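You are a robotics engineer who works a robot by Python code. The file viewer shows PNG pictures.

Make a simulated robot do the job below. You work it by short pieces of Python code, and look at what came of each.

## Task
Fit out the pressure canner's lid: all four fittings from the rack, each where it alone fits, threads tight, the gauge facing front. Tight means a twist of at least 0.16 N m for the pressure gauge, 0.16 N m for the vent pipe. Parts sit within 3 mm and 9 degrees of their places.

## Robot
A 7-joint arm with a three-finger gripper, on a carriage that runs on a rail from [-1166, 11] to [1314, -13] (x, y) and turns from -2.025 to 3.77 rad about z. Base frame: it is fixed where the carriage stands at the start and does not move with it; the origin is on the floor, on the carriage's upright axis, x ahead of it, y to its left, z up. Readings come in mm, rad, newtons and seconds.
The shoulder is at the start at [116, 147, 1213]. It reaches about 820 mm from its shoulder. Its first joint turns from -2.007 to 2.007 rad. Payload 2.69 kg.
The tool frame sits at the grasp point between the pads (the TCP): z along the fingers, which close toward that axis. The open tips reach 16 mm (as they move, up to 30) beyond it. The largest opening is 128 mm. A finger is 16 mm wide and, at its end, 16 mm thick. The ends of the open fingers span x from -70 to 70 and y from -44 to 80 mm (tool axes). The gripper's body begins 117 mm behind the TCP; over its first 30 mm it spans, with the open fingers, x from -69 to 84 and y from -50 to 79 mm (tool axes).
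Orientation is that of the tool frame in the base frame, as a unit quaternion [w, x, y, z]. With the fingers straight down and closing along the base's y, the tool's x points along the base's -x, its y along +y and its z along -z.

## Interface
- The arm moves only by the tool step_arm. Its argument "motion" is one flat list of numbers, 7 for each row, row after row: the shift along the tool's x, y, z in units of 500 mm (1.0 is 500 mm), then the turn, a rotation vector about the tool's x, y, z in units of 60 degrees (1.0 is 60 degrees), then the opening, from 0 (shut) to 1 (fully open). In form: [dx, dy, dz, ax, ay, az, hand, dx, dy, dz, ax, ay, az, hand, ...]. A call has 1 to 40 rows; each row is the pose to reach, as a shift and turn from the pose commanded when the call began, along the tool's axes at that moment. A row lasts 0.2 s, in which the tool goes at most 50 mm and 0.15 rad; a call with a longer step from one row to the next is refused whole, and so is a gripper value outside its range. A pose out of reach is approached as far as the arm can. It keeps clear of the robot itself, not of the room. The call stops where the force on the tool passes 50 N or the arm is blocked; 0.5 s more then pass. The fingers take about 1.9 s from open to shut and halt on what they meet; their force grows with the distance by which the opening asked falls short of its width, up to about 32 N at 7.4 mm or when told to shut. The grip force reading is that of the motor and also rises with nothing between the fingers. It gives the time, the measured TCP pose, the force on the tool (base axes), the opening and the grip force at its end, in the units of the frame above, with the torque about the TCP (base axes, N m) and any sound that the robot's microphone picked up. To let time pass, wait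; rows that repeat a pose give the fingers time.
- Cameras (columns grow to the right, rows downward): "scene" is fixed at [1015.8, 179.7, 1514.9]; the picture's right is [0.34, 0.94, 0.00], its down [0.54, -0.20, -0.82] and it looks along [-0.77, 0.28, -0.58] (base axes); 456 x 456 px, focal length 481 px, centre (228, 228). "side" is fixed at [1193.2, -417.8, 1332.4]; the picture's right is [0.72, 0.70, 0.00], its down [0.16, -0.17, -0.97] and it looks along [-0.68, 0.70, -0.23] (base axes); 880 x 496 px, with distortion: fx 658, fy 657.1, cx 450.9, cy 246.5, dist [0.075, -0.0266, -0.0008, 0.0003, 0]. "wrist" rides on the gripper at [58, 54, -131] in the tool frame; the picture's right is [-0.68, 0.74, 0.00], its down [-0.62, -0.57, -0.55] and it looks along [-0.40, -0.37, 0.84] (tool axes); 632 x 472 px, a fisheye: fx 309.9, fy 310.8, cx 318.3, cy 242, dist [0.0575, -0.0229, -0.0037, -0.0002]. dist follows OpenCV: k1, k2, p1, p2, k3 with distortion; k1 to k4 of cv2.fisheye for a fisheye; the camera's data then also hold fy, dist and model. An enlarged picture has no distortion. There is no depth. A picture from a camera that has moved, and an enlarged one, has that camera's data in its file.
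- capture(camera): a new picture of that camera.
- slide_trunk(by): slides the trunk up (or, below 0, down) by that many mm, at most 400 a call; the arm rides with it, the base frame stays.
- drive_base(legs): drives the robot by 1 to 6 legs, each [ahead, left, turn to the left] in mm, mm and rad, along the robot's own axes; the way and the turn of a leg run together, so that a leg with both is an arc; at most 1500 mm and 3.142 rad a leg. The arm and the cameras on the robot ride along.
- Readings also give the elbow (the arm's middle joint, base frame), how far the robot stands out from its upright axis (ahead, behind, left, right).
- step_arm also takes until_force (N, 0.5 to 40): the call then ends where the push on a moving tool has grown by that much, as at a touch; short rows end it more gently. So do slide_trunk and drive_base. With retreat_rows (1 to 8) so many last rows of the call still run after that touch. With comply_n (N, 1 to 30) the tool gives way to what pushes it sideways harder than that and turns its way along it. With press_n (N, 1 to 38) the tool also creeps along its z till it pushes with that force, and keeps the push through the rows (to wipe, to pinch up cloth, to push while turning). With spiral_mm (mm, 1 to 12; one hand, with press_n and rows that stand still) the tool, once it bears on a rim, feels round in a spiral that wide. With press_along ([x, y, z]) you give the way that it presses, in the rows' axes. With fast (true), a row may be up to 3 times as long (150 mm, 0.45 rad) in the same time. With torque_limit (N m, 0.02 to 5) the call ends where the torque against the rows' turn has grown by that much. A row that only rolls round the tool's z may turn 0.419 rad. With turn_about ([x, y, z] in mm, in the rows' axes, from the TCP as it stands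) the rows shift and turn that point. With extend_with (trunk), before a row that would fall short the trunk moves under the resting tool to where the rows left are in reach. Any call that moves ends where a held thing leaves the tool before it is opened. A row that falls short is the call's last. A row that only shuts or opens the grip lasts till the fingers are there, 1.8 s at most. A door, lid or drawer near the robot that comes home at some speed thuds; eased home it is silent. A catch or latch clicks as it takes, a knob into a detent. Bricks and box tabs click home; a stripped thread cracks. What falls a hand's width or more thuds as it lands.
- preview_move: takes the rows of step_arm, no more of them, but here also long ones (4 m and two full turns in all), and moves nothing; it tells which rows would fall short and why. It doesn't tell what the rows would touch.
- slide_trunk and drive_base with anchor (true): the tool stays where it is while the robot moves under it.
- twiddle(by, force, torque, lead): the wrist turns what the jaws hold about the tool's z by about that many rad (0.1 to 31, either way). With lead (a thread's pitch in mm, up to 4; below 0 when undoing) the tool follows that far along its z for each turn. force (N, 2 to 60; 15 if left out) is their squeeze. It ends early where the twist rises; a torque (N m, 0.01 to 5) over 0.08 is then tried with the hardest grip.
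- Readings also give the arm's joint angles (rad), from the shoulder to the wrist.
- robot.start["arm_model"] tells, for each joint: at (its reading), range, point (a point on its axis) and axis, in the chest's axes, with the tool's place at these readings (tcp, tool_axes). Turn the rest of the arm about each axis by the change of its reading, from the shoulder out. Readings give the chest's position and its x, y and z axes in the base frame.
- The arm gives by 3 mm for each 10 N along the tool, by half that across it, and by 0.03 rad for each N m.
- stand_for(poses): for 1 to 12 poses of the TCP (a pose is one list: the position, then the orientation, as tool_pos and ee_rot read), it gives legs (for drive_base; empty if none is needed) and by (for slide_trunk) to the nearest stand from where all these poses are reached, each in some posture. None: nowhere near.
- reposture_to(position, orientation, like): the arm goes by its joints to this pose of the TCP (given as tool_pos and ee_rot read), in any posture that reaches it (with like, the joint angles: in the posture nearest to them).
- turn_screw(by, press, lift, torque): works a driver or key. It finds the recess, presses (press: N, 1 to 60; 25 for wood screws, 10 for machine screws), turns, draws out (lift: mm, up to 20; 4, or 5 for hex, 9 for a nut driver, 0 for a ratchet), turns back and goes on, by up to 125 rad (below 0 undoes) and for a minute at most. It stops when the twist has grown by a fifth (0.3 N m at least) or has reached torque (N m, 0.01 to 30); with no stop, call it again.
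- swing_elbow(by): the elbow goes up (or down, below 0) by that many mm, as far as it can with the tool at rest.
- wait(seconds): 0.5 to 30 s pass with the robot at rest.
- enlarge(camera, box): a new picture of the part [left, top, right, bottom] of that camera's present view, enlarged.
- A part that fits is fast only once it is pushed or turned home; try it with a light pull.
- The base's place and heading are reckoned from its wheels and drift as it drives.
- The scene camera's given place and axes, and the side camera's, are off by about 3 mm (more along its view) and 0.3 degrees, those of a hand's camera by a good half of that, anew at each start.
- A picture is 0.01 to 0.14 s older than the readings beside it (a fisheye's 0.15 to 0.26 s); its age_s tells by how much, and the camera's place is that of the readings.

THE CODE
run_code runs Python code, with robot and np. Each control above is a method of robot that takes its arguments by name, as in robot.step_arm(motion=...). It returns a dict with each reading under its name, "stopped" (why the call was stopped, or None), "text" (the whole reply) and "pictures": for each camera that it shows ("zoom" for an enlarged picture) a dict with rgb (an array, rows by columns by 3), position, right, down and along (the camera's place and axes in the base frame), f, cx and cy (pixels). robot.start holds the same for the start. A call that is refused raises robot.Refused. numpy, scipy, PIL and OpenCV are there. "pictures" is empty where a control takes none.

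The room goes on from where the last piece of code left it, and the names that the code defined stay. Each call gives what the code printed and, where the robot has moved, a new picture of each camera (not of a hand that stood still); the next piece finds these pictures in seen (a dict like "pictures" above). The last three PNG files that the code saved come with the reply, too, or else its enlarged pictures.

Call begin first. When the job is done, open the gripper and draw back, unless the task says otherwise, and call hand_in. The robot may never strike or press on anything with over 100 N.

Request:
begin()

```text
The code runs in /workdir/runs/start0.
clock: 0.0
tool_pos: [334.6, 265.8, 1182.9]
ee_rot: [0.0, 0.0, 1.0, 0.001]
ft_force: [0.3, 0.1, -0.5]
wrist_torque: [-0.01, -0.02, -0.01]
opening: 127.9
gripper_force: 0.0
joint angles: [-1.21, 0.71, -0.049, 2.019, -0.393, 1.384, 0.105]
elbow: [138.1, 156.6, 1519.9]
trunk travel left (down, up): [-850.0, 140.0]
robot x, y, heading: [-1.0, 0.5, -0.003]
stands out: [1525.0, 1377.0, 354.0, 218.0]
chest position: [-0.2, 0.1, 1232.3]
chest axes: [[1.0, 0.0, 0.0], [0.0, 1.0, 0.0], [0.0, 0.0, 1.0]]
at 0 s; pictures: scene, wrist, side
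```

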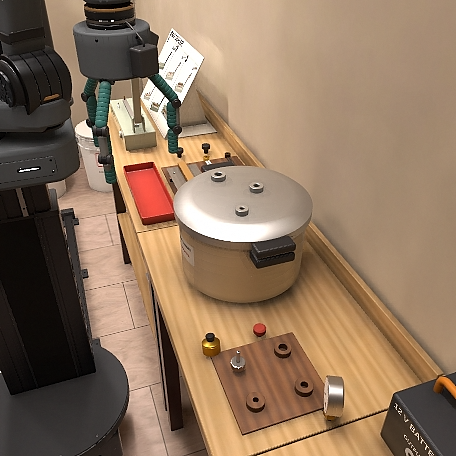

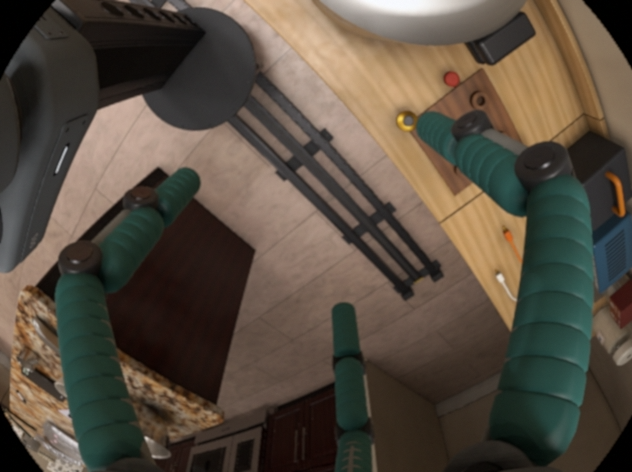

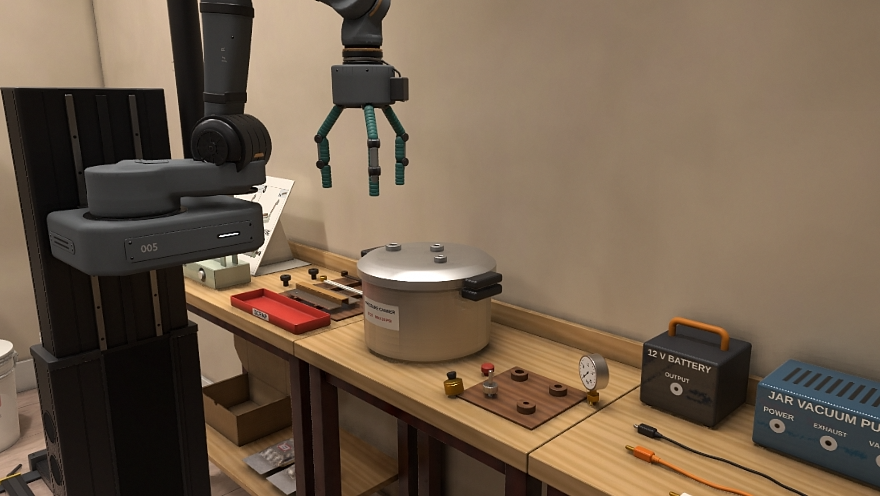

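```python
import numpy as np
from PIL import Image
print(robot.start.keys())
print(robot.start['arm_model'])
for k,v in robot.start['pictures'].items():
    print(k,{a:b for a,b in v.items() if a!='rgb'})
a=robot.enlarge(camera='side',box=[420,330,630,450])
b=robot.enlarge(camera='scene',box=[185,310,355,440])
c=robot.enlarge(camera='scene',box=[170,150,320,300])
print(a['text'])
```

```text
dict_keys(['stopped', 'text', 'clock', 'tool_pos', 'ee_rot', 'ft_force', 'wrist_torque', 'opening', 'gripper_force', 'joint angles', 'elbow', 'trunk travel left (down, up)', 'robot x, y, heading', 'stands out', 'chest position', 'chest axes', 'pictures', 'arm_model'])
{'at': [-1.20899, 0.71105, -0.04922, 2.02004, -0.39287, 1.38387, 0.10507], 'range': [[-1.95477, 1.95477], [-2.35619, 2.35619], [-0.31416, 2.70526], [0.03491, 2.56563], [-2.86234, 2.86234], [-2.86234, 2.86234], [-3.00197, 3.00197]], 'point': [[60.0, 0.0, -100.0], [115.6, 146.8, -20.0], [115.6, 146.8, 0.0], [134.0, 156.9, 288.6], [206.4, 196.2, 291.9], [334.6, 265.9, 230.1], [334.6, 265.9, 160.1]], 'axis': [[0.0, 0.0, -1.0], [0.0, 0.0, -1.0], [-0.4777, 0.8785, 0.0], [-0.4777, 0.8785, 0.0], [0.8092, 0.44, -0.3895], [-0.0908, 0.8612, -0.5001], [0.0, 0.0, -1.0]], 'slides': [False, False, False, False, False, False, False], 'tcp': [334.6, 266.0, -49.9], 'tool_axes': [[-1.0, 0.0, 0.0], [0.0, 1.0, 0.0], [0.0, 0.0, -1.0]]}
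scene {'position': array([1015.8,  179.7, 1514.9]), 'right': array([0.3422, 0.9396, 0.    ]), 'down': array([ 0.5415, -0.1972, -0.8172]), 'along': array([-0.7679,  0.2796, -0.5763]), 'f': 480.7, 'cx': 228.0, 'cy': 228.0, 'age_s': 0.101}
wrist {'position': array([ 275.4,  319.9, 1313.7]), 'right': array([ 6.758e-01,  7.372e-01, -1.000e-04]), 'down': array([ 0.6168, -0.5653,  0.5477]), 'along': array([ 0.4037, -0.3701, -0.8367]), 'f': 309.9, 'cx': 318.3, 'cy': 242.0, 'fy': 310.8, 'dist': array([ 0.0575, -0.0229, -0.0037, -0.0002]), 'model': 'fisheye', 'age_s': 0.173}
side {'position': array([1193.2, -417.8, 1332.4]), 'right': array([0.7186, 0.6955, 0.    ]), 'down': array([ 0.1619, -0.1673, -0.9725]), 'along': array([-0.6764,  0.6988, -0.2328]), 'f': 658.0, 'cx': 450.9, 'cy': 246.5, 'fy': 657.1, 'dist': array([ 0.075 , -0.0266, -0.0008,  0.0003,  0.    ]), 'model': 'radial', 'age_s': 0.086}
4.16 times; it has an f, cx and cy of its own
at 0 s; pictures: 002_zoom.png, 003_zoom.png, 004_zoom.png
```

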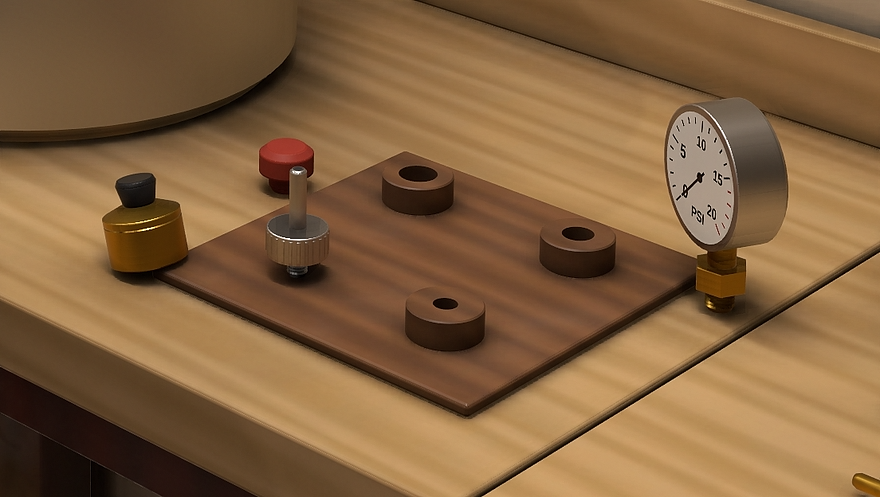

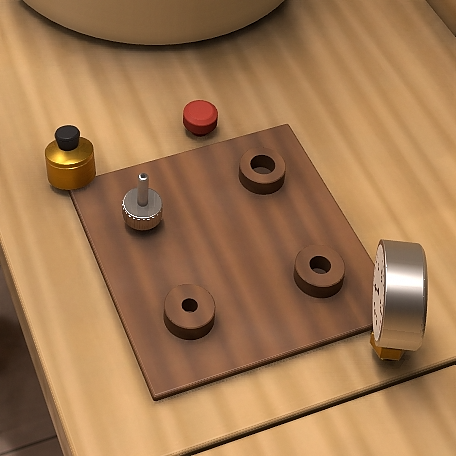

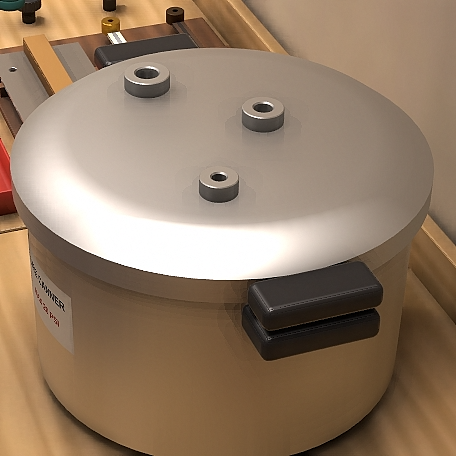

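```python
import cv2
from scipy.spatial.transform import Rotation as Rot
def ray(p,u,v):
    fy=p.get('fy',p['f'])
    K=np.array([[p['f'],0,p['cx']],[0,fy,p['cy']],[0,0,1.]])
    m=p.get('model')
    pt=np.array([[[u,v]]],float)
    if m=='fisheye':
        x,y=cv2.fisheye.undistortPoints(pt,K,np.array(p['dist'],float))[0,0]
    elif m=='radial':
        x,y=cv2.undistortPoints(pt,K,np.array(p['dist'],float))[0,0]
    else:
        x,y=(u-p['cx'])/p['f'],(v-p['cy'])/fy
    d=x*np.array(p['right'])+y*np.array(p['down'])+np.array(p['along'])
    return np.array(p['position'],float),d/np.linalg.norm(d)
def proj(p,P):
    P=np.atleast_2d(np.array(P,float))
    R=np.array([p['right'],p['down'],p['along']])
    q=(P-p['position'])@R.T
    fy=p.get('fy',p['f'])
    K=np.array([[p['f'],0,p['cx']],[0,fy,p['cy']],[0,0,1.]])
    m=p.get('model')
    if m=='fisheye':
        return cv2.fisheye.projectPoints(q[None],np.zeros(3),np.zeros(3),K,np.array(p['dist'],float))[0].reshape(-1,2)
    d=np.array(p['dist'],float) if m=='radial' else np.zeros(5)
    return cv2.projectPoints(q,np.zeros(3),np.zeros(3),K,d)[0].reshape(-1,2)
def tri(*rays):
    A=np.zeros((3,3));b=np.zeros(3)
    for o,d in rays:
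        M=np.eye(3)-np.outer(d,d);A+=M;b+=M@o
    P=np.linalg.solve(A,b)
    return P.round(1),[round(float(np.linalg.norm(np.cross(P-o,d))),2) for o,d in rays]
def onz(r,z):
    o,d=r; return o+d*(z-o[2])/d[2]
A=a['pictures']['zoom'];B=b['pictures']['zoom'];C=c['pictures']['zoom']
print({k:v for k,v in A.items() if k!='rgb'})
for n,pa,pb in [('wt top',(135,178),(67,131)),('pipe top',(298,169),(144,176)),('plug top',(286,146),(200,110)),('h1',(417,174),(262,163)),('h2',(577,233),(319,264)),('h3',(445,303),(189,304)),('corner',(467,412),(156,397)),('corner2',(405,152),(288,124))]:
    print(n,tri(ray(A,*pa),ray(B,*pb)))
d=robot.enlarge(camera='side',box=[350,225,510,315])
e=robot.enlarge(camera='side',box=[435,352,525,410])
f=robot.enlarge(camera='side',box=[545,345,645,415])
D=d['pictures']['zoom']
```

```text
{'position': array([1193.2, -417.8, 1332.4]), 'right': array([0.7186, 0.6955, 0.    ]), 'down': array([ 0.1619, -0.1673, -0.9725]), 'along': array([-0.6764,  0.6988, -0.2328]), 'f': 2740.4, 'cx': 133.7, 'cy': -346.2, 'age_s': 0.086}
wt top (array([439. , 357.4, 847. ]), [4.15, 4.15])
pipe top (array([503.8, 388.2, 861. ]), [3.71, 3.71])
plug top (array([437.5, 457.1, 829.7]), [4.13, 4.13])
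h1 (array([494.8, 479. , 826.9]), [4.47, 4.47])
h2 (array([581.7, 477.5, 827.4]), [4.29, 4.29])
h3 (array([580.1, 389.3, 826.8]), [4.29, 4.29])
corner (array([620.2, 352.1, 808.9]), [4.17, 4.17])
corner2 (array([458. , 517.8, 813.7]), [4.11, 4.11])
at 0 s; pictures: 005_zoom.png, 006_zoom.png, 007_zoom.png
```

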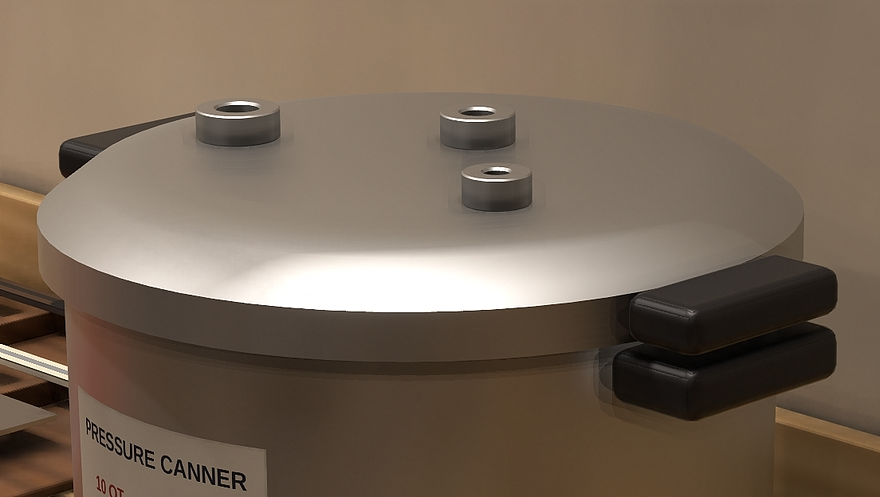

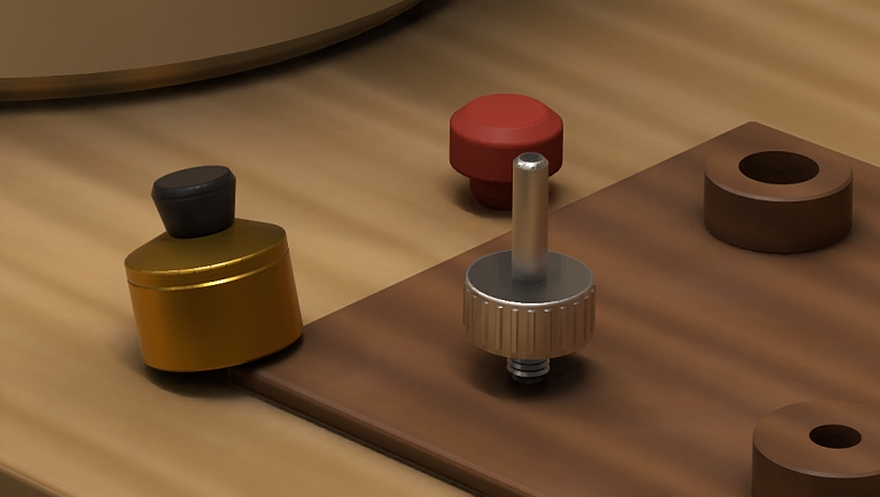

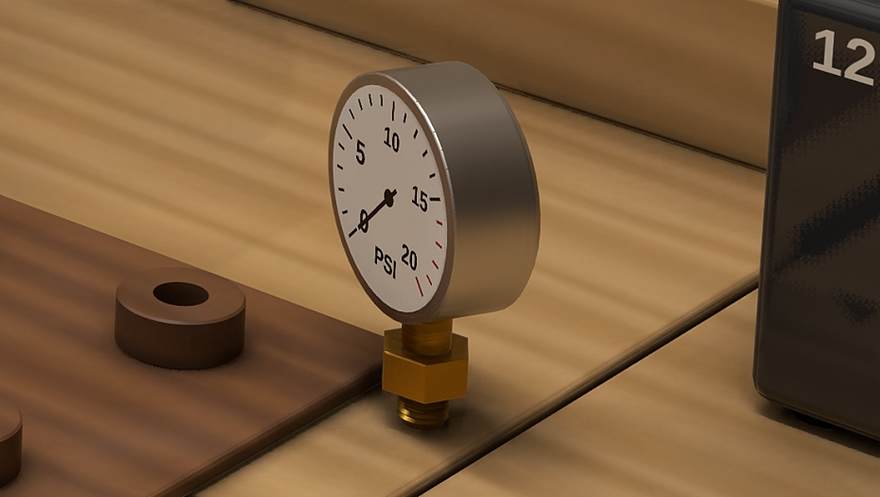

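```python
for n,pa,pb in [('big',(237,106),(146,73)),('mid',(477,111),(263,107)),('small',(496,171),(219,177))]:
    print(n,tri(ray(D,*pa),ray(C,*pb)))
print('gauge top',tri(ray(A,722,100),ray(B,402,255)))
qd=[0,0,1,0]
for poses in ([[440,357,830]+qd,[640,500,850]+qd,[200,450,1010]+qd,[270,490,1130]+qd,[640,500,1130]+qd],):
    r=robot.stand_for(poses=poses);print(r['text'])
g=robot.enlarge(camera='side',box=[290,50,450,210])
```

```text
big (array([ 160.3,  470.5, 1015.4]), [3.34, 3.34])
mid (array([ 231.4,  529.7, 1015. ]), [3.36, 3.36])
small (array([ 301.1,  470.4, 1014.2]), [3.14, 3.14])
gauge top (array([637.9, 494. , 898.7]), [4.28, 4.28])
legs: [[367.6, -3.6, 0.0]]
by: 100.0
at 0 s; pictures: scene, wrist, side, 009_zoom.png
```

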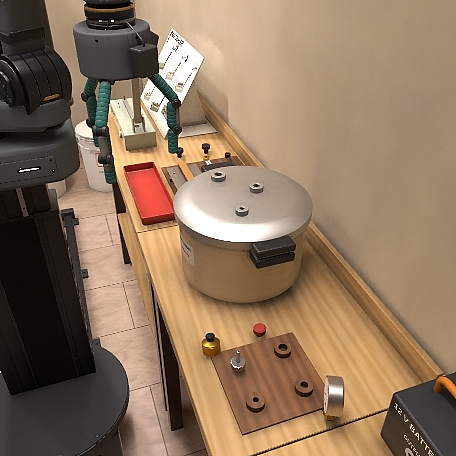

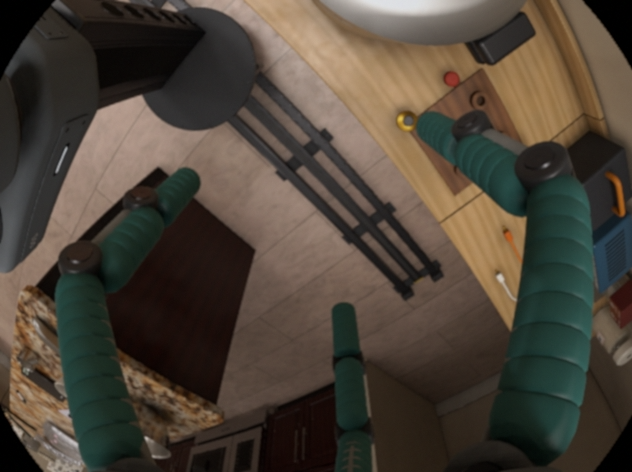

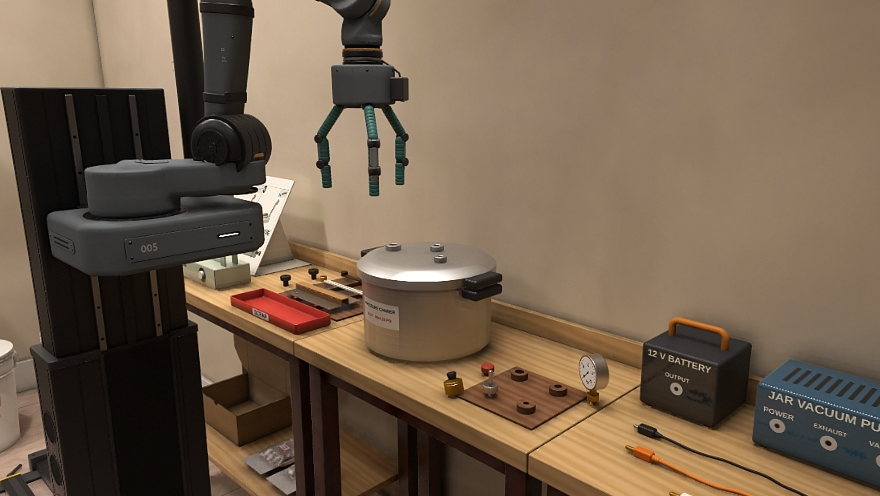

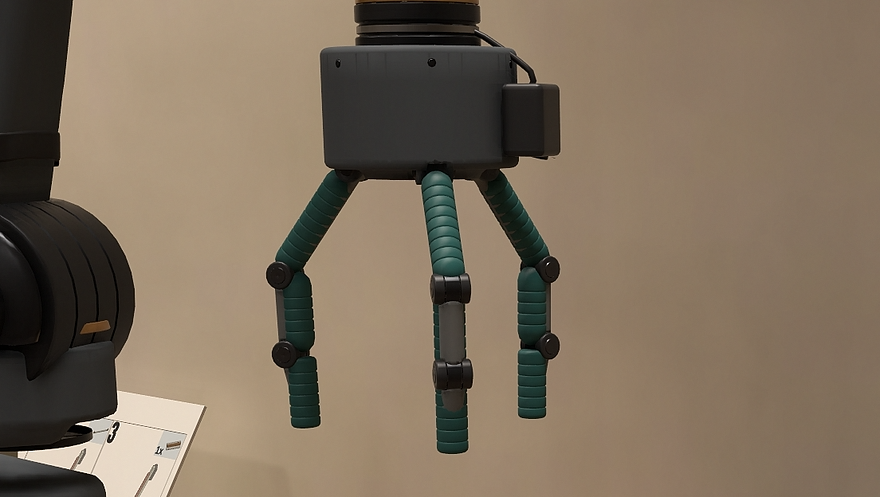

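```python
def q2R(q): return Rot.from_quat([q[1],q[2],q[3],q[0]])
def R2q(R):
    x,y,z,w=R.as_quat(); return [w,x,y,z]
R0=q2R([0,0,1,0])
def Rd(yaw): # fingers down, yaw (deg) about base z
    return Rot.from_euler('z',yaw,degrees=True)*R0
class S: pass
S.last=robot.start; S.p=np.array(robot.start['tool_pos'],float); S.R=q2R(robot.start['ee_rot']); S.h=1.0
def upd(r,sync=False):
    S.last=r
    if sync or r['stopped']:
        S.p=np.array(r['tool_pos'],float); S.R=q2R(r['ee_rot'])
    return r
def yawof(R):
    y=R.apply([0,1,0]); return np.degrees(np.arctan2(-y[0],y[1]))
def show(r):
    R=q2R(r['ee_rot'])
    print('t',r['clock'],'pos',r['tool_pos'],'yaw %.1f'%yawof(R),'z',R.apply([0,0,1]).round(3),'F',r['ft_force'],'T',r['wrist_torque'],'open',r['opening'],'gf',r['gripper_force'],'stop',r['stopped'],'\n   q',r['joint angles'])
    for l in r['text'].split('\n'):
        if not any(l.startswith(k) for k in ['clock','tool_pos','ee_rot','ft_force','wrist_torque','opening','gripper_force','joint angles','elbow','trunk travel','robot x','stands out','chest','at ']): print('   >',l)
def rows_to(p,R=None,h=None,step=40,astep=0.13,hold=0,n=None):
    R=S.R if R is None else R; h=S.h if h is None else h
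    dp=S.R.inv().apply(np.array(p,float)-S.p); rv=(S.R.inv()*R).as_rotvec()
    if n is None: n=max(1,int(np.ceil(max(np.linalg.norm(dp)/step,np.linalg.norm(rv)/astep))))
    rows=[]
    for i in range(1,n+1):
        rows.append(list(dp*i/n/500)+list(rv*i/n/(np.pi/3))+[h])
    rows+= [rows[-1]]*hold
    return rows,R,h
def flat(rows): return [float(x) for r in rows for x in r]
def go(p=None,R=None,h=None,step=40,astep=0.13,hold=0,n=None,quiet=False,**kw):
    p=S.p if p is None else np.array(p,float)
    rows,R,h=rows_to(p,R,h,step,astep,hold,n)
    r=robot.step_arm(motion=flat(rows),**kw)
    S.p=np.array(p,float);S.R=R;S.h=h
    upd(r,sync=('press_n' in kw or 'comply_n' in kw))
    if not quiet or r['stopped']: show(r)
    return r
def prev(p,R=None):
    rows,R,h=rows_to(p,R,None,step=50,astep=0.15)
    print(robot.preview_move(motion=flat(rows))['text'])
r=go(h=0.0,hold=2)
g=robot.enlarge(camera='side',box=[290,50,450,210])
g2=robot.enlarge(camera='scene',box=[50,40,200,190])
```

```text
t 2.1 pos [334.5, 266.2, 1183.1] yaw -0.0 z [ 0.     0.002 -1.   ] F [-0.4, -0.3, 0.7] T [-0.01, 0.04, 0.04] open 2.3 gf 31.6 stop None 
   q [-1.21, 0.71, -0.049, 2.019, -0.393, 1.384, 0.105]
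   > mean force: [-0.06, 0.07, 0.12]
   > joints allow a turn about the tool's z of: [2.967, -3.491]
at 2 s; pictures: scene, wrist, side, 012_zoom.png, 013_zoom.png
```

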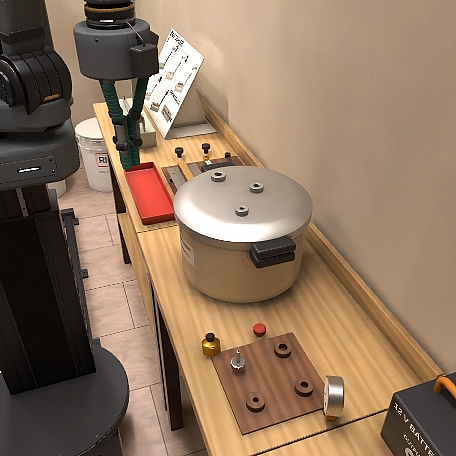

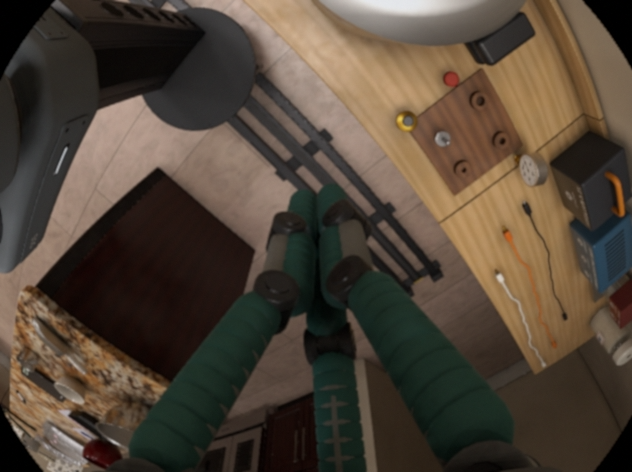

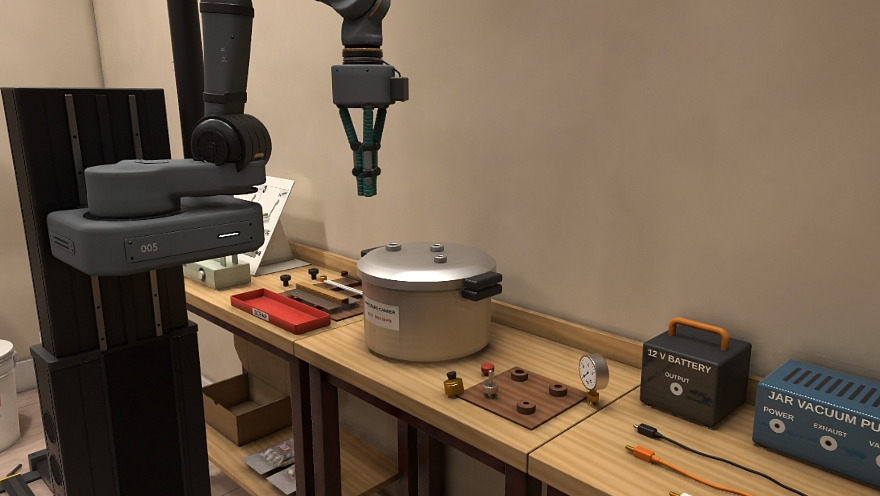

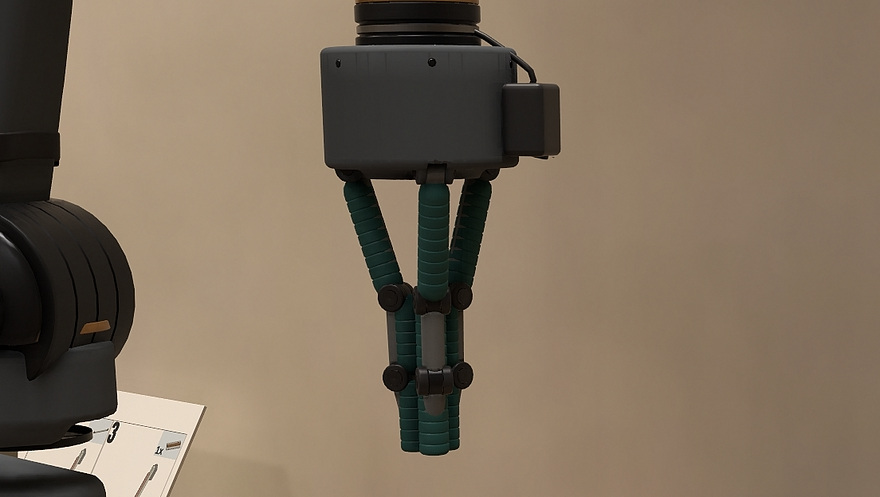

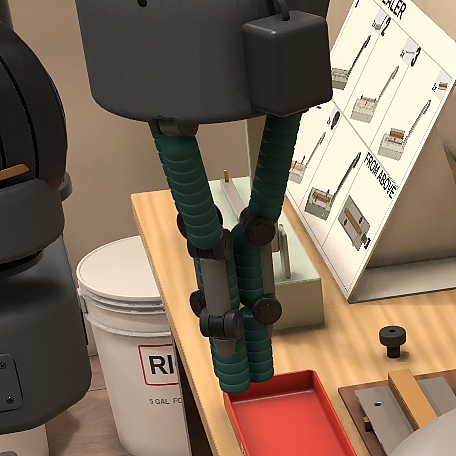

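```python
r=robot.drive_base(legs=[[250,-2,0]]); upd(r,True); show(r); print(r['robot x, y, heading'],r['stands out'],r['chest position'])
for p in ([640,495,870],[640,495,1100],[440,357,835],[160,470,1030],[231,530,1080],[231,530,1180],[301,470,1120]):
    print(p); prev(p,Rd(0))
```

```text
t 4.6 pos [583.6, 262.2, 1182.7] yaw -0.1 z [ 0.     0.002 -1.   ] F [0.3, 0.4, 0.2] T [0.01, 0.02, -0.01] open 2.3 gf 31.4 stop None 
   q [-1.21, 0.71, -0.049, 2.019, -0.393, 1.384, 0.106]
[249.6, -5.1, -0.003] [1277.0, 1625.0, 345.0, 218.0] [247.6, -2.5, 1232.4]
[640, 495, 870]
every row is in reach
[640, 495, 1100]
every row is in reach
[440, 357, 835]
every row is in reach
[160, 470, 1030]
every row is in reach
[231, 530, 1080]
every row is in reach
[231, 530, 1180]
every row is in reach
[301, 470, 1120]
every row is in reach
at 5 s; pictures: scene, wrist, side
```

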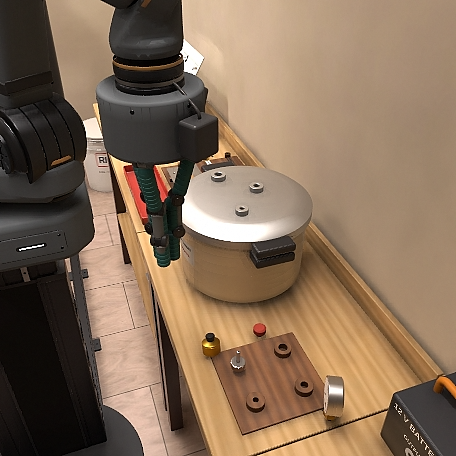

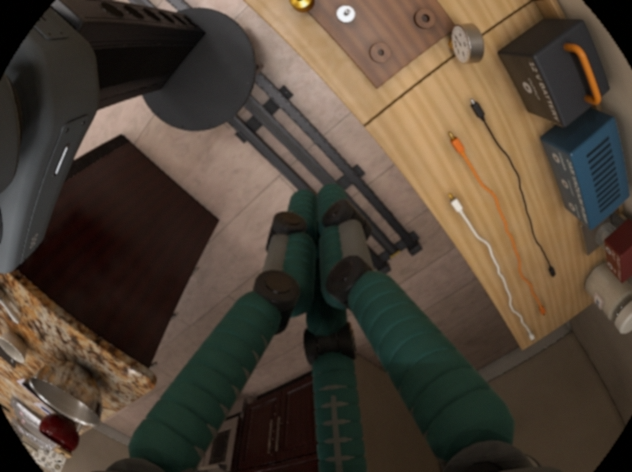

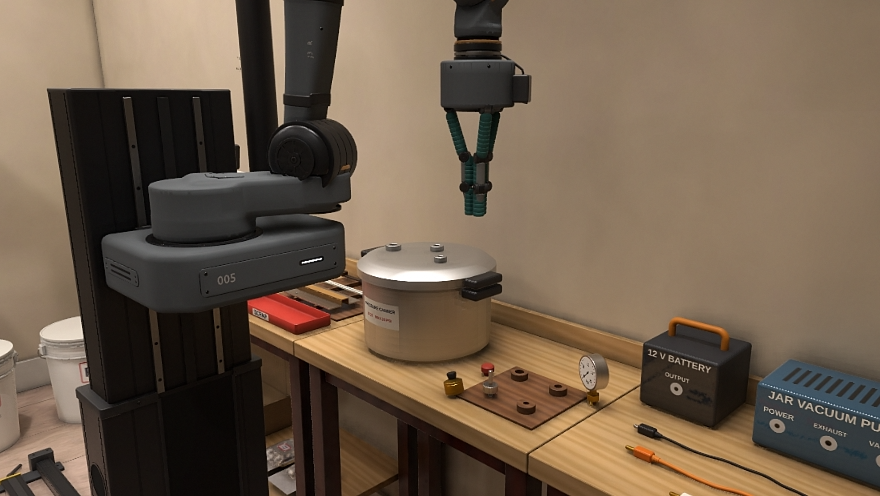

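```python
def zoom(cam,P,half,pic=None):
    # half: half size in px of native picture
    if pic is None:
        pic=S.last['pictures'].get(cam) if S.last.get('pictures') else None
        if pic is None: pic=robot.capture(camera=cam)['pictures'][cam]
    u,v=proj(pic,P)[0]
    H,W=pic['rgb'].shape[:2]
    hw=half*W/H
    box=[int(round(max(0,u-hw))),int(round(max(0,v-half))),int(round(min(W,u+hw))),int(round(min(H,v+half)))]
    z=robot.enlarge(camera=cam,box=box)['pictures']['zoom']
    return z
r=go([560,400,1150],Rd(0),h=1.0,hold=3)
r=go([540,420,960],Rd(0),hold=2)
W={}
W['r0']=r['pictures']['wrist']
z=zoom('wrist',[503,388,835],45)
print({k:v for k,v in z.items() if k!='rgb'})
```

```text
t 6.4 pos [560.1, 401.6, 1149.0] yaw -0.1 z [ 0.002 -0.002 -1.   ] F [-0.4, -0.2, 1.4] T [-0.03, -0.03, 0.03] open 127.9 gf 0.0 stop None 
   q [-1.381, 0.532, 0.271, 1.756, -0.372, 1.318, 0.478]
   > mean force: [0.08, 0.58, 0.0]
   > joints allow a turn about the tool's z of: [2.618, -3.665]
t 7.9 pos [537.7, 422.3, 960.8] yaw -0.1 z [-0.    -0.002 -1.   ] F [0.0, -0.5, 0.1] T [0.01, 0.0, -0.02] open 127.9 gf 0.1 stop None 
   q [-1.548, 0.675, 0.698, 1.957, -0.15, 0.567, 0.731]
   > mean force: [0.59, 0.75, -0.93]
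   > joints allow a turn about the tool's z of: [2.269, -4.014]
Traceback (most recent call last):
  File "code6", line 16, in <module>
    W['r0']=r['pictures']['wrist']
            ~~~~~~~~~~~~~^^^^^^^^^
KeyError: 'wrist'
at 8 s; pictures: scene, wrist, side
```

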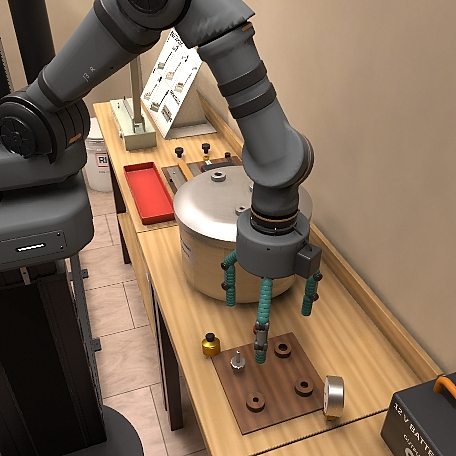

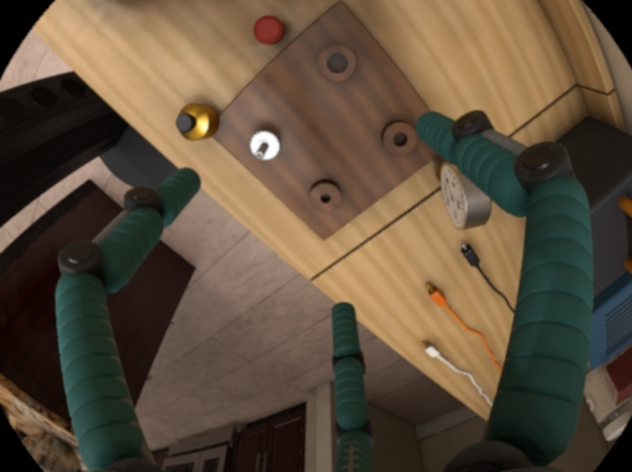

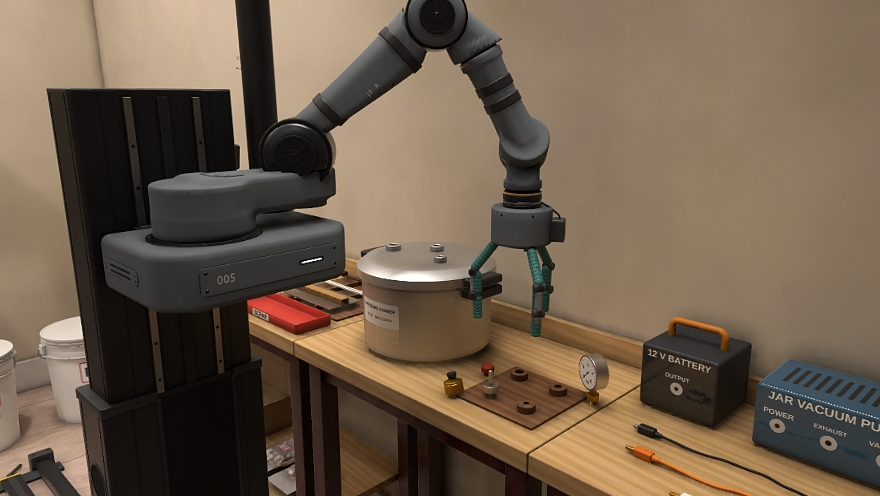

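```python
def sync():
    S.p=np.array(S.last['tool_pos'],float); S.R=q2R(S.last['ee_rot'])
def mv(p=None,R=None,h=None,tol=0.35,it=3,**kw):
    p=S.p.copy() if p is None else np.array(p,float); R=S.R if R is None else R
    sync()
    r=go(p,R,h,quiet=True,**kw)
    for i in range(it):
        if r['stopped']: break
        sync()
        if np.linalg.norm(S.p-p)<tol and (S.R.inv()*R).magnitude()<0.003: break
        r=go(p,R,quiet=True,hold=1)
    show(r)
    if r['stopped']: raise RuntimeError('stopped: '+str(r['stopped']))
    return r
def cap(cam='wrist'):
    r=robot.capture(camera=cam); p=r['pictures'][cam]
    p['tp']=np.array(S.last['tool_pos'],float); p['tR']=q2R(S.last['ee_rot'])
    return p
def zoom(cam,P,half,pic=None):
    pic=cap(cam) if pic is None else pic
    u,v=proj(pic,P)[0]
    H,W=pic['rgb'].shape[:2]
    hw=half*W/H
    box=[int(round(max(0,u-hw))),int(round(max(0,v-half))),int(round(min(W,u+hw))),int(round(min(H,v+half)))]
    z=robot.enlarge(camera=cam,box=box)['pictures']['zoom']
    z['tp']=np.array(S.last['tool_pos'],float); z['tR']=q2R(S.last['ee_rot'])
    return z
W['r0']=cap()
Z={}
Z['a1']=zoom('wrist',[550,435,825],110,W['r0'])
Z['a2']=zoom('wrist',[475,372,830],50,W['r0'])
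Z['a3']=zoom('wrist',[637,495,860],50,W['r0'])
print({k:v for k,v in Z['a1'].items() if k!='rgb'})
print({k:v for k,v in W['r0'].items() if k!='rgb'})
```

```text
{'position': array([ 478.8,  476.2, 1092.4]), 'right': array([ 0.6752,  0.7378, -0.001 ]), 'down': array([ 0.6168, -0.5638,  0.5493]), 'along': array([ 0.4047, -0.3715, -0.8357]), 'f': 533.8, 'cx': 264.8, 'cy': 515.4, 'age_s': 0.176, 'tp': array([537.7, 422.3, 960.8]), 'tR': Rotation.from_matrix(array([[-9.999980e-01,  1.999996e-03, -1.999996e-06],
                            [ 1.999996e-03,  9.999960e-01, -1.999996e-03],
                            [-1.999996e-06, -1.999996e-03, -9.999980e-01]]))}
{'position': array([ 478.8,  476.2, 1092.4]), 'right': array([ 0.6752,  0.7378, -0.001 ]), 'down': array([ 0.6168, -0.5638,  0.5493]), 'along': array([ 0.4047, -0.3715, -0.8357]), 'f': 309.9, 'cx': 318.3, 'cy': 242.0, 'fy': 310.8, 'dist': array([ 0.0575, -0.0229, -0.0037, -0.0002]), 'model': 'fisheye', 'age_s': 0.176, 'tp': array([537.7, 422.3, 960.8]), 'tR': Rotation.from_matrix(array([[-9.999980e-01,  1.999996e-03, -1.999996e-06],
                            [ 1.999996e-03,  9.999960e-01, -1.999996e-03],
                            [-1.999996e-06, -1.999996e-03, -9.999980e-01]]))}
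at 8 s; pictures: 028_zoom.png, 029_zoom.png, 030_zoom.png
```

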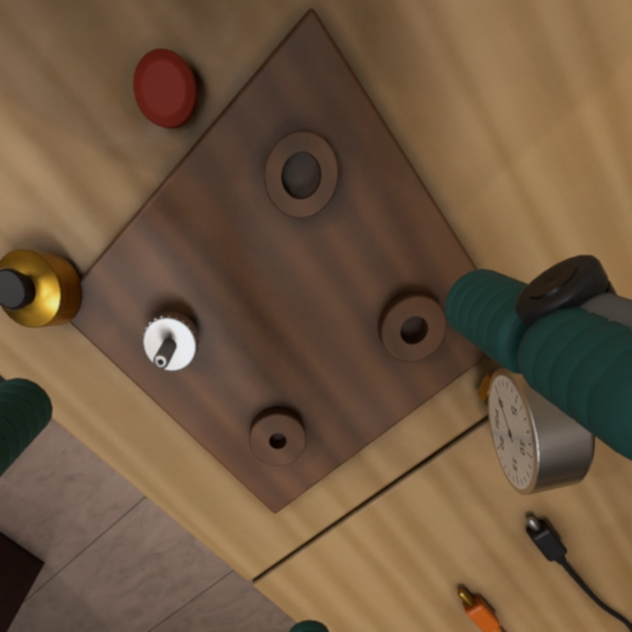

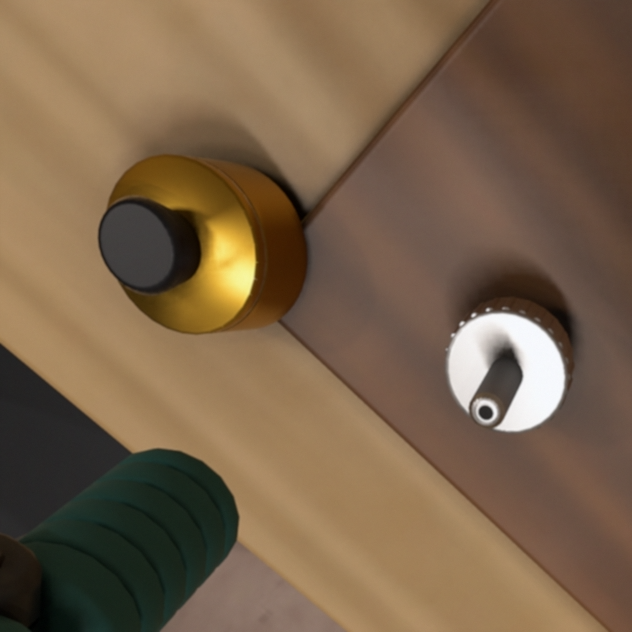

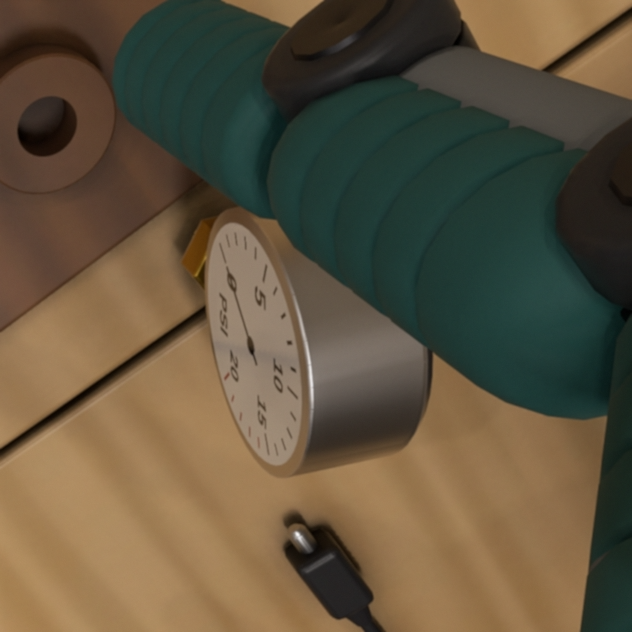

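```python
def zoom(cam,P,half,pic=None):
    pic=cap(cam) if pic is None else pic
    u,v=proj(pic,P)[0]
    H,W_=pic['rgb'].shape[:2]
    hw=half*W_/H if cam=='side' else half
    box=[int(round(max(0,u-hw))),int(round(max(0,v-half))),int(round(min(W_,u+hw))),int(round(min(H,v+half)))]
    z=robot.enlarge(camera=cam,box=box)['pictures']['zoom']
    z['tp']=np.array(S.last['tool_pos'],float); z['tR']=q2R(S.last['ee_rot'])
    return z
def save(p,name): Image.fromarray(p['rgb']).save(name)
for k,yaw,p in [('b',90,[530,400,945]),('c',180,[530,400,945])]:
    mv(p,Rd(yaw-0.01))
    W[k]=cap()
    Z[k+'1']=zoom('wrist',[530,425,825],115,W[k])
    Z[k+'2']=zoom('wrist',[475,372,830],60,W[k])
    save(Z[k+'1'],k+'1.png')
save(Z['c2'],'c2.png')
```

```text
t 12.6 pos [529.3, 400.5, 945.2] yaw 90.2 z [ 0.006  0.008 -1.   ] F [0.2, 0.3, 0.5] T [0.0, -0.01, 0.02] open 127.9 gf 0.1 stop None 
   q [-1.314, 0.368, 0.667, 2.175, -0.082, 0.339, -0.716]
   > joints allow a turn about the tool's z of: [3.84, -2.443]
t 17.7 pos [530.7, 400.4, 946.0] yaw -179.9 z [-0.004 -0.    -1.   ] F [0.0, -0.1, 0.1] T [-0.01, 0.0, 0.0] open 127.9 gf 0.2 stop None 
   q [-1.035, -0.047, 0.66, 2.19, -0.075, 0.339, -2.159]
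   > joints allow a turn about the tool's z of: [5.411, -0.873]
at 18 s; pictures: scene, wrist, side, b1.png, c1.png, c2.png
```

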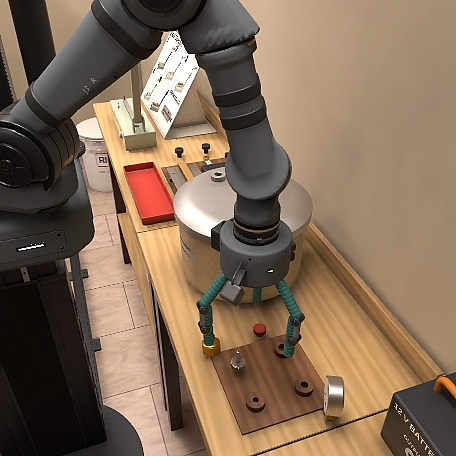

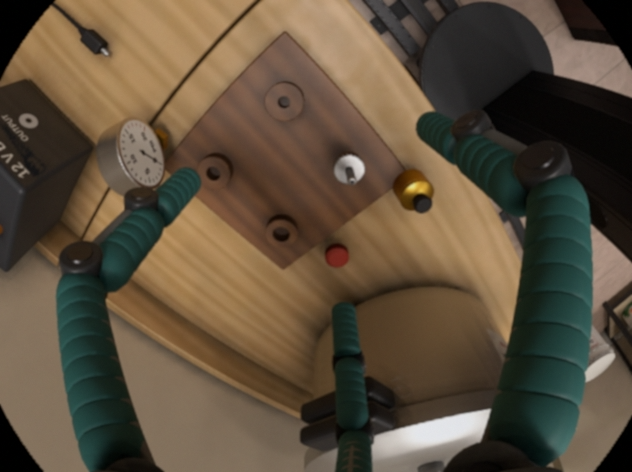

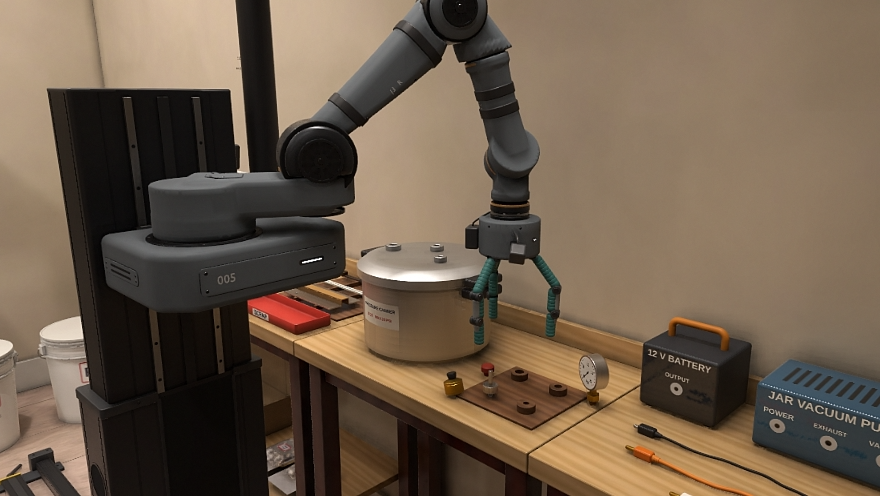

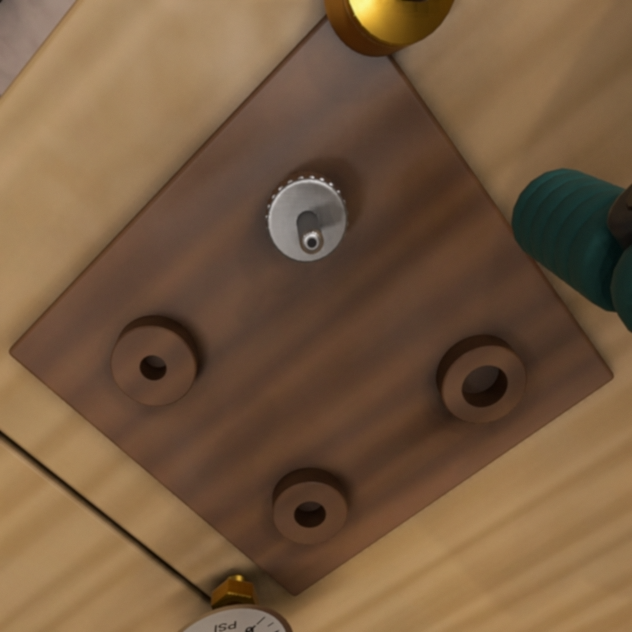

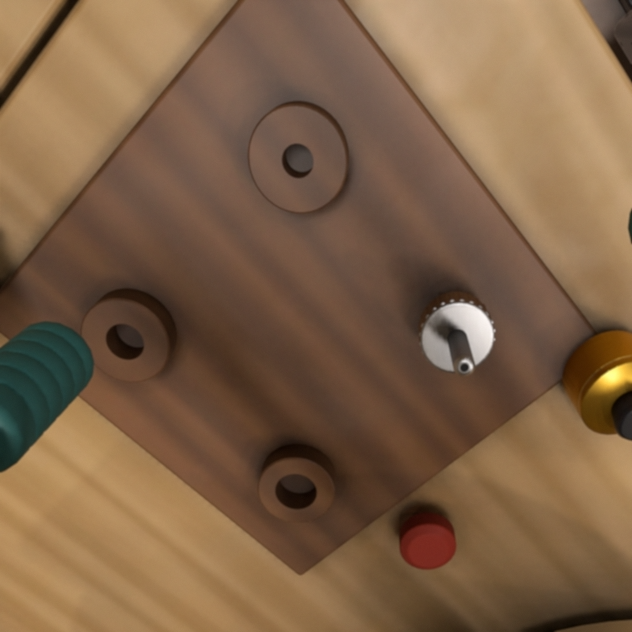

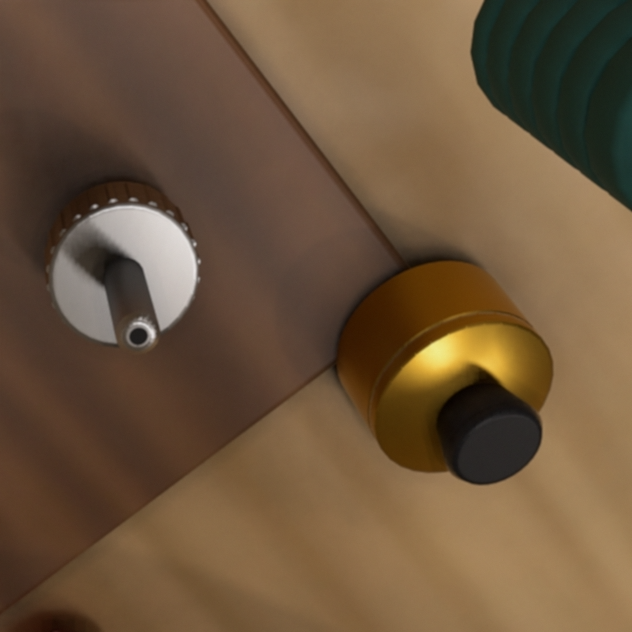

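```python
obs={'pipe':[('a2',485,411),('b1',311.5,241.5),('c2',138.5,336),('c1',464.5,367.5)],
'h1':[('a1',301.5,175.5),('b1',485,386),('c1',296,491.5)],
'h2':[('a1',413.5,330),('b1',310,514.5),('c1',125,342)],
'h3':[('a1',277.5,441),('b1',153,368),('c1',298,161)],
'wt':[('a2',137,245),('c2',496,447)],
'plug':[('a1',162,88),('c1',428.5,545)]}
for n,o in obs.items():
    print(n,tri(*[ray(Z[k],u,v) for k,u,v in o]))
mv([530,400,945],Rd(45))
mv([530,400,945],Rd(-90))
k='d'
W[k]=cap()
Z[k+'1']=zoom('wrist',[530,425,825],115,W[k])
Z[k+'2']=zoom('wrist',[475,372,830],60,W[k])
Z[k+'3']=zoom('wrist',[637,495,860],60,W[k])
```

```text
pipe (array([501.4, 389.7, 849.9]), [0.49, 2.81, 1.54, 1.52])
h1 (array([491.7, 485.2, 814.3]), [0.74, 2.16, 2.0])
h2 (array([580.8, 484.7, 814.7]), [0.55, 2.56, 2.16])
h3 (array([580.4, 392.6, 815. ]), [0.17, 2.67, 2.6])
wt (array([433.9, 357. , 831.9]), [0.65, 0.65])
plug (array([429.8, 462.1, 808.8]), [0.36, 0.36])
t 23.4 pos [529.8, 399.6, 945.2] yaw 45.4 z [-0.005  0.002 -1.   ] F [-1.0, 0.3, 0.1] T [0.01, 0.02, -0.04] open 127.9 gf 0.1 stop None 
   q [-1.431, 0.541, 0.682, 2.121, -0.084, 0.394, -0.017]
   > joints allow a turn about the tool's z of: [3.142, -3.316]
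t 29.3 pos [529.5, 400.6, 945.7] yaw -90.0 z [-0.006  0.003 -1.   ] F [0.0, 0.7, -0.1] T [0.03, 0.05, 0.0] open 127.9 gf 0.0 stop None 
   q [-1.691, 0.897, 0.742, 1.986, -0.108, 0.482, 2.227]
   > joints allow a turn about the tool's z of: [0.698, -5.585]
at 29 s; pictures: scene, wrist, side, 055_zoom.png, 056_zoom.png, 057_zoom.png
```

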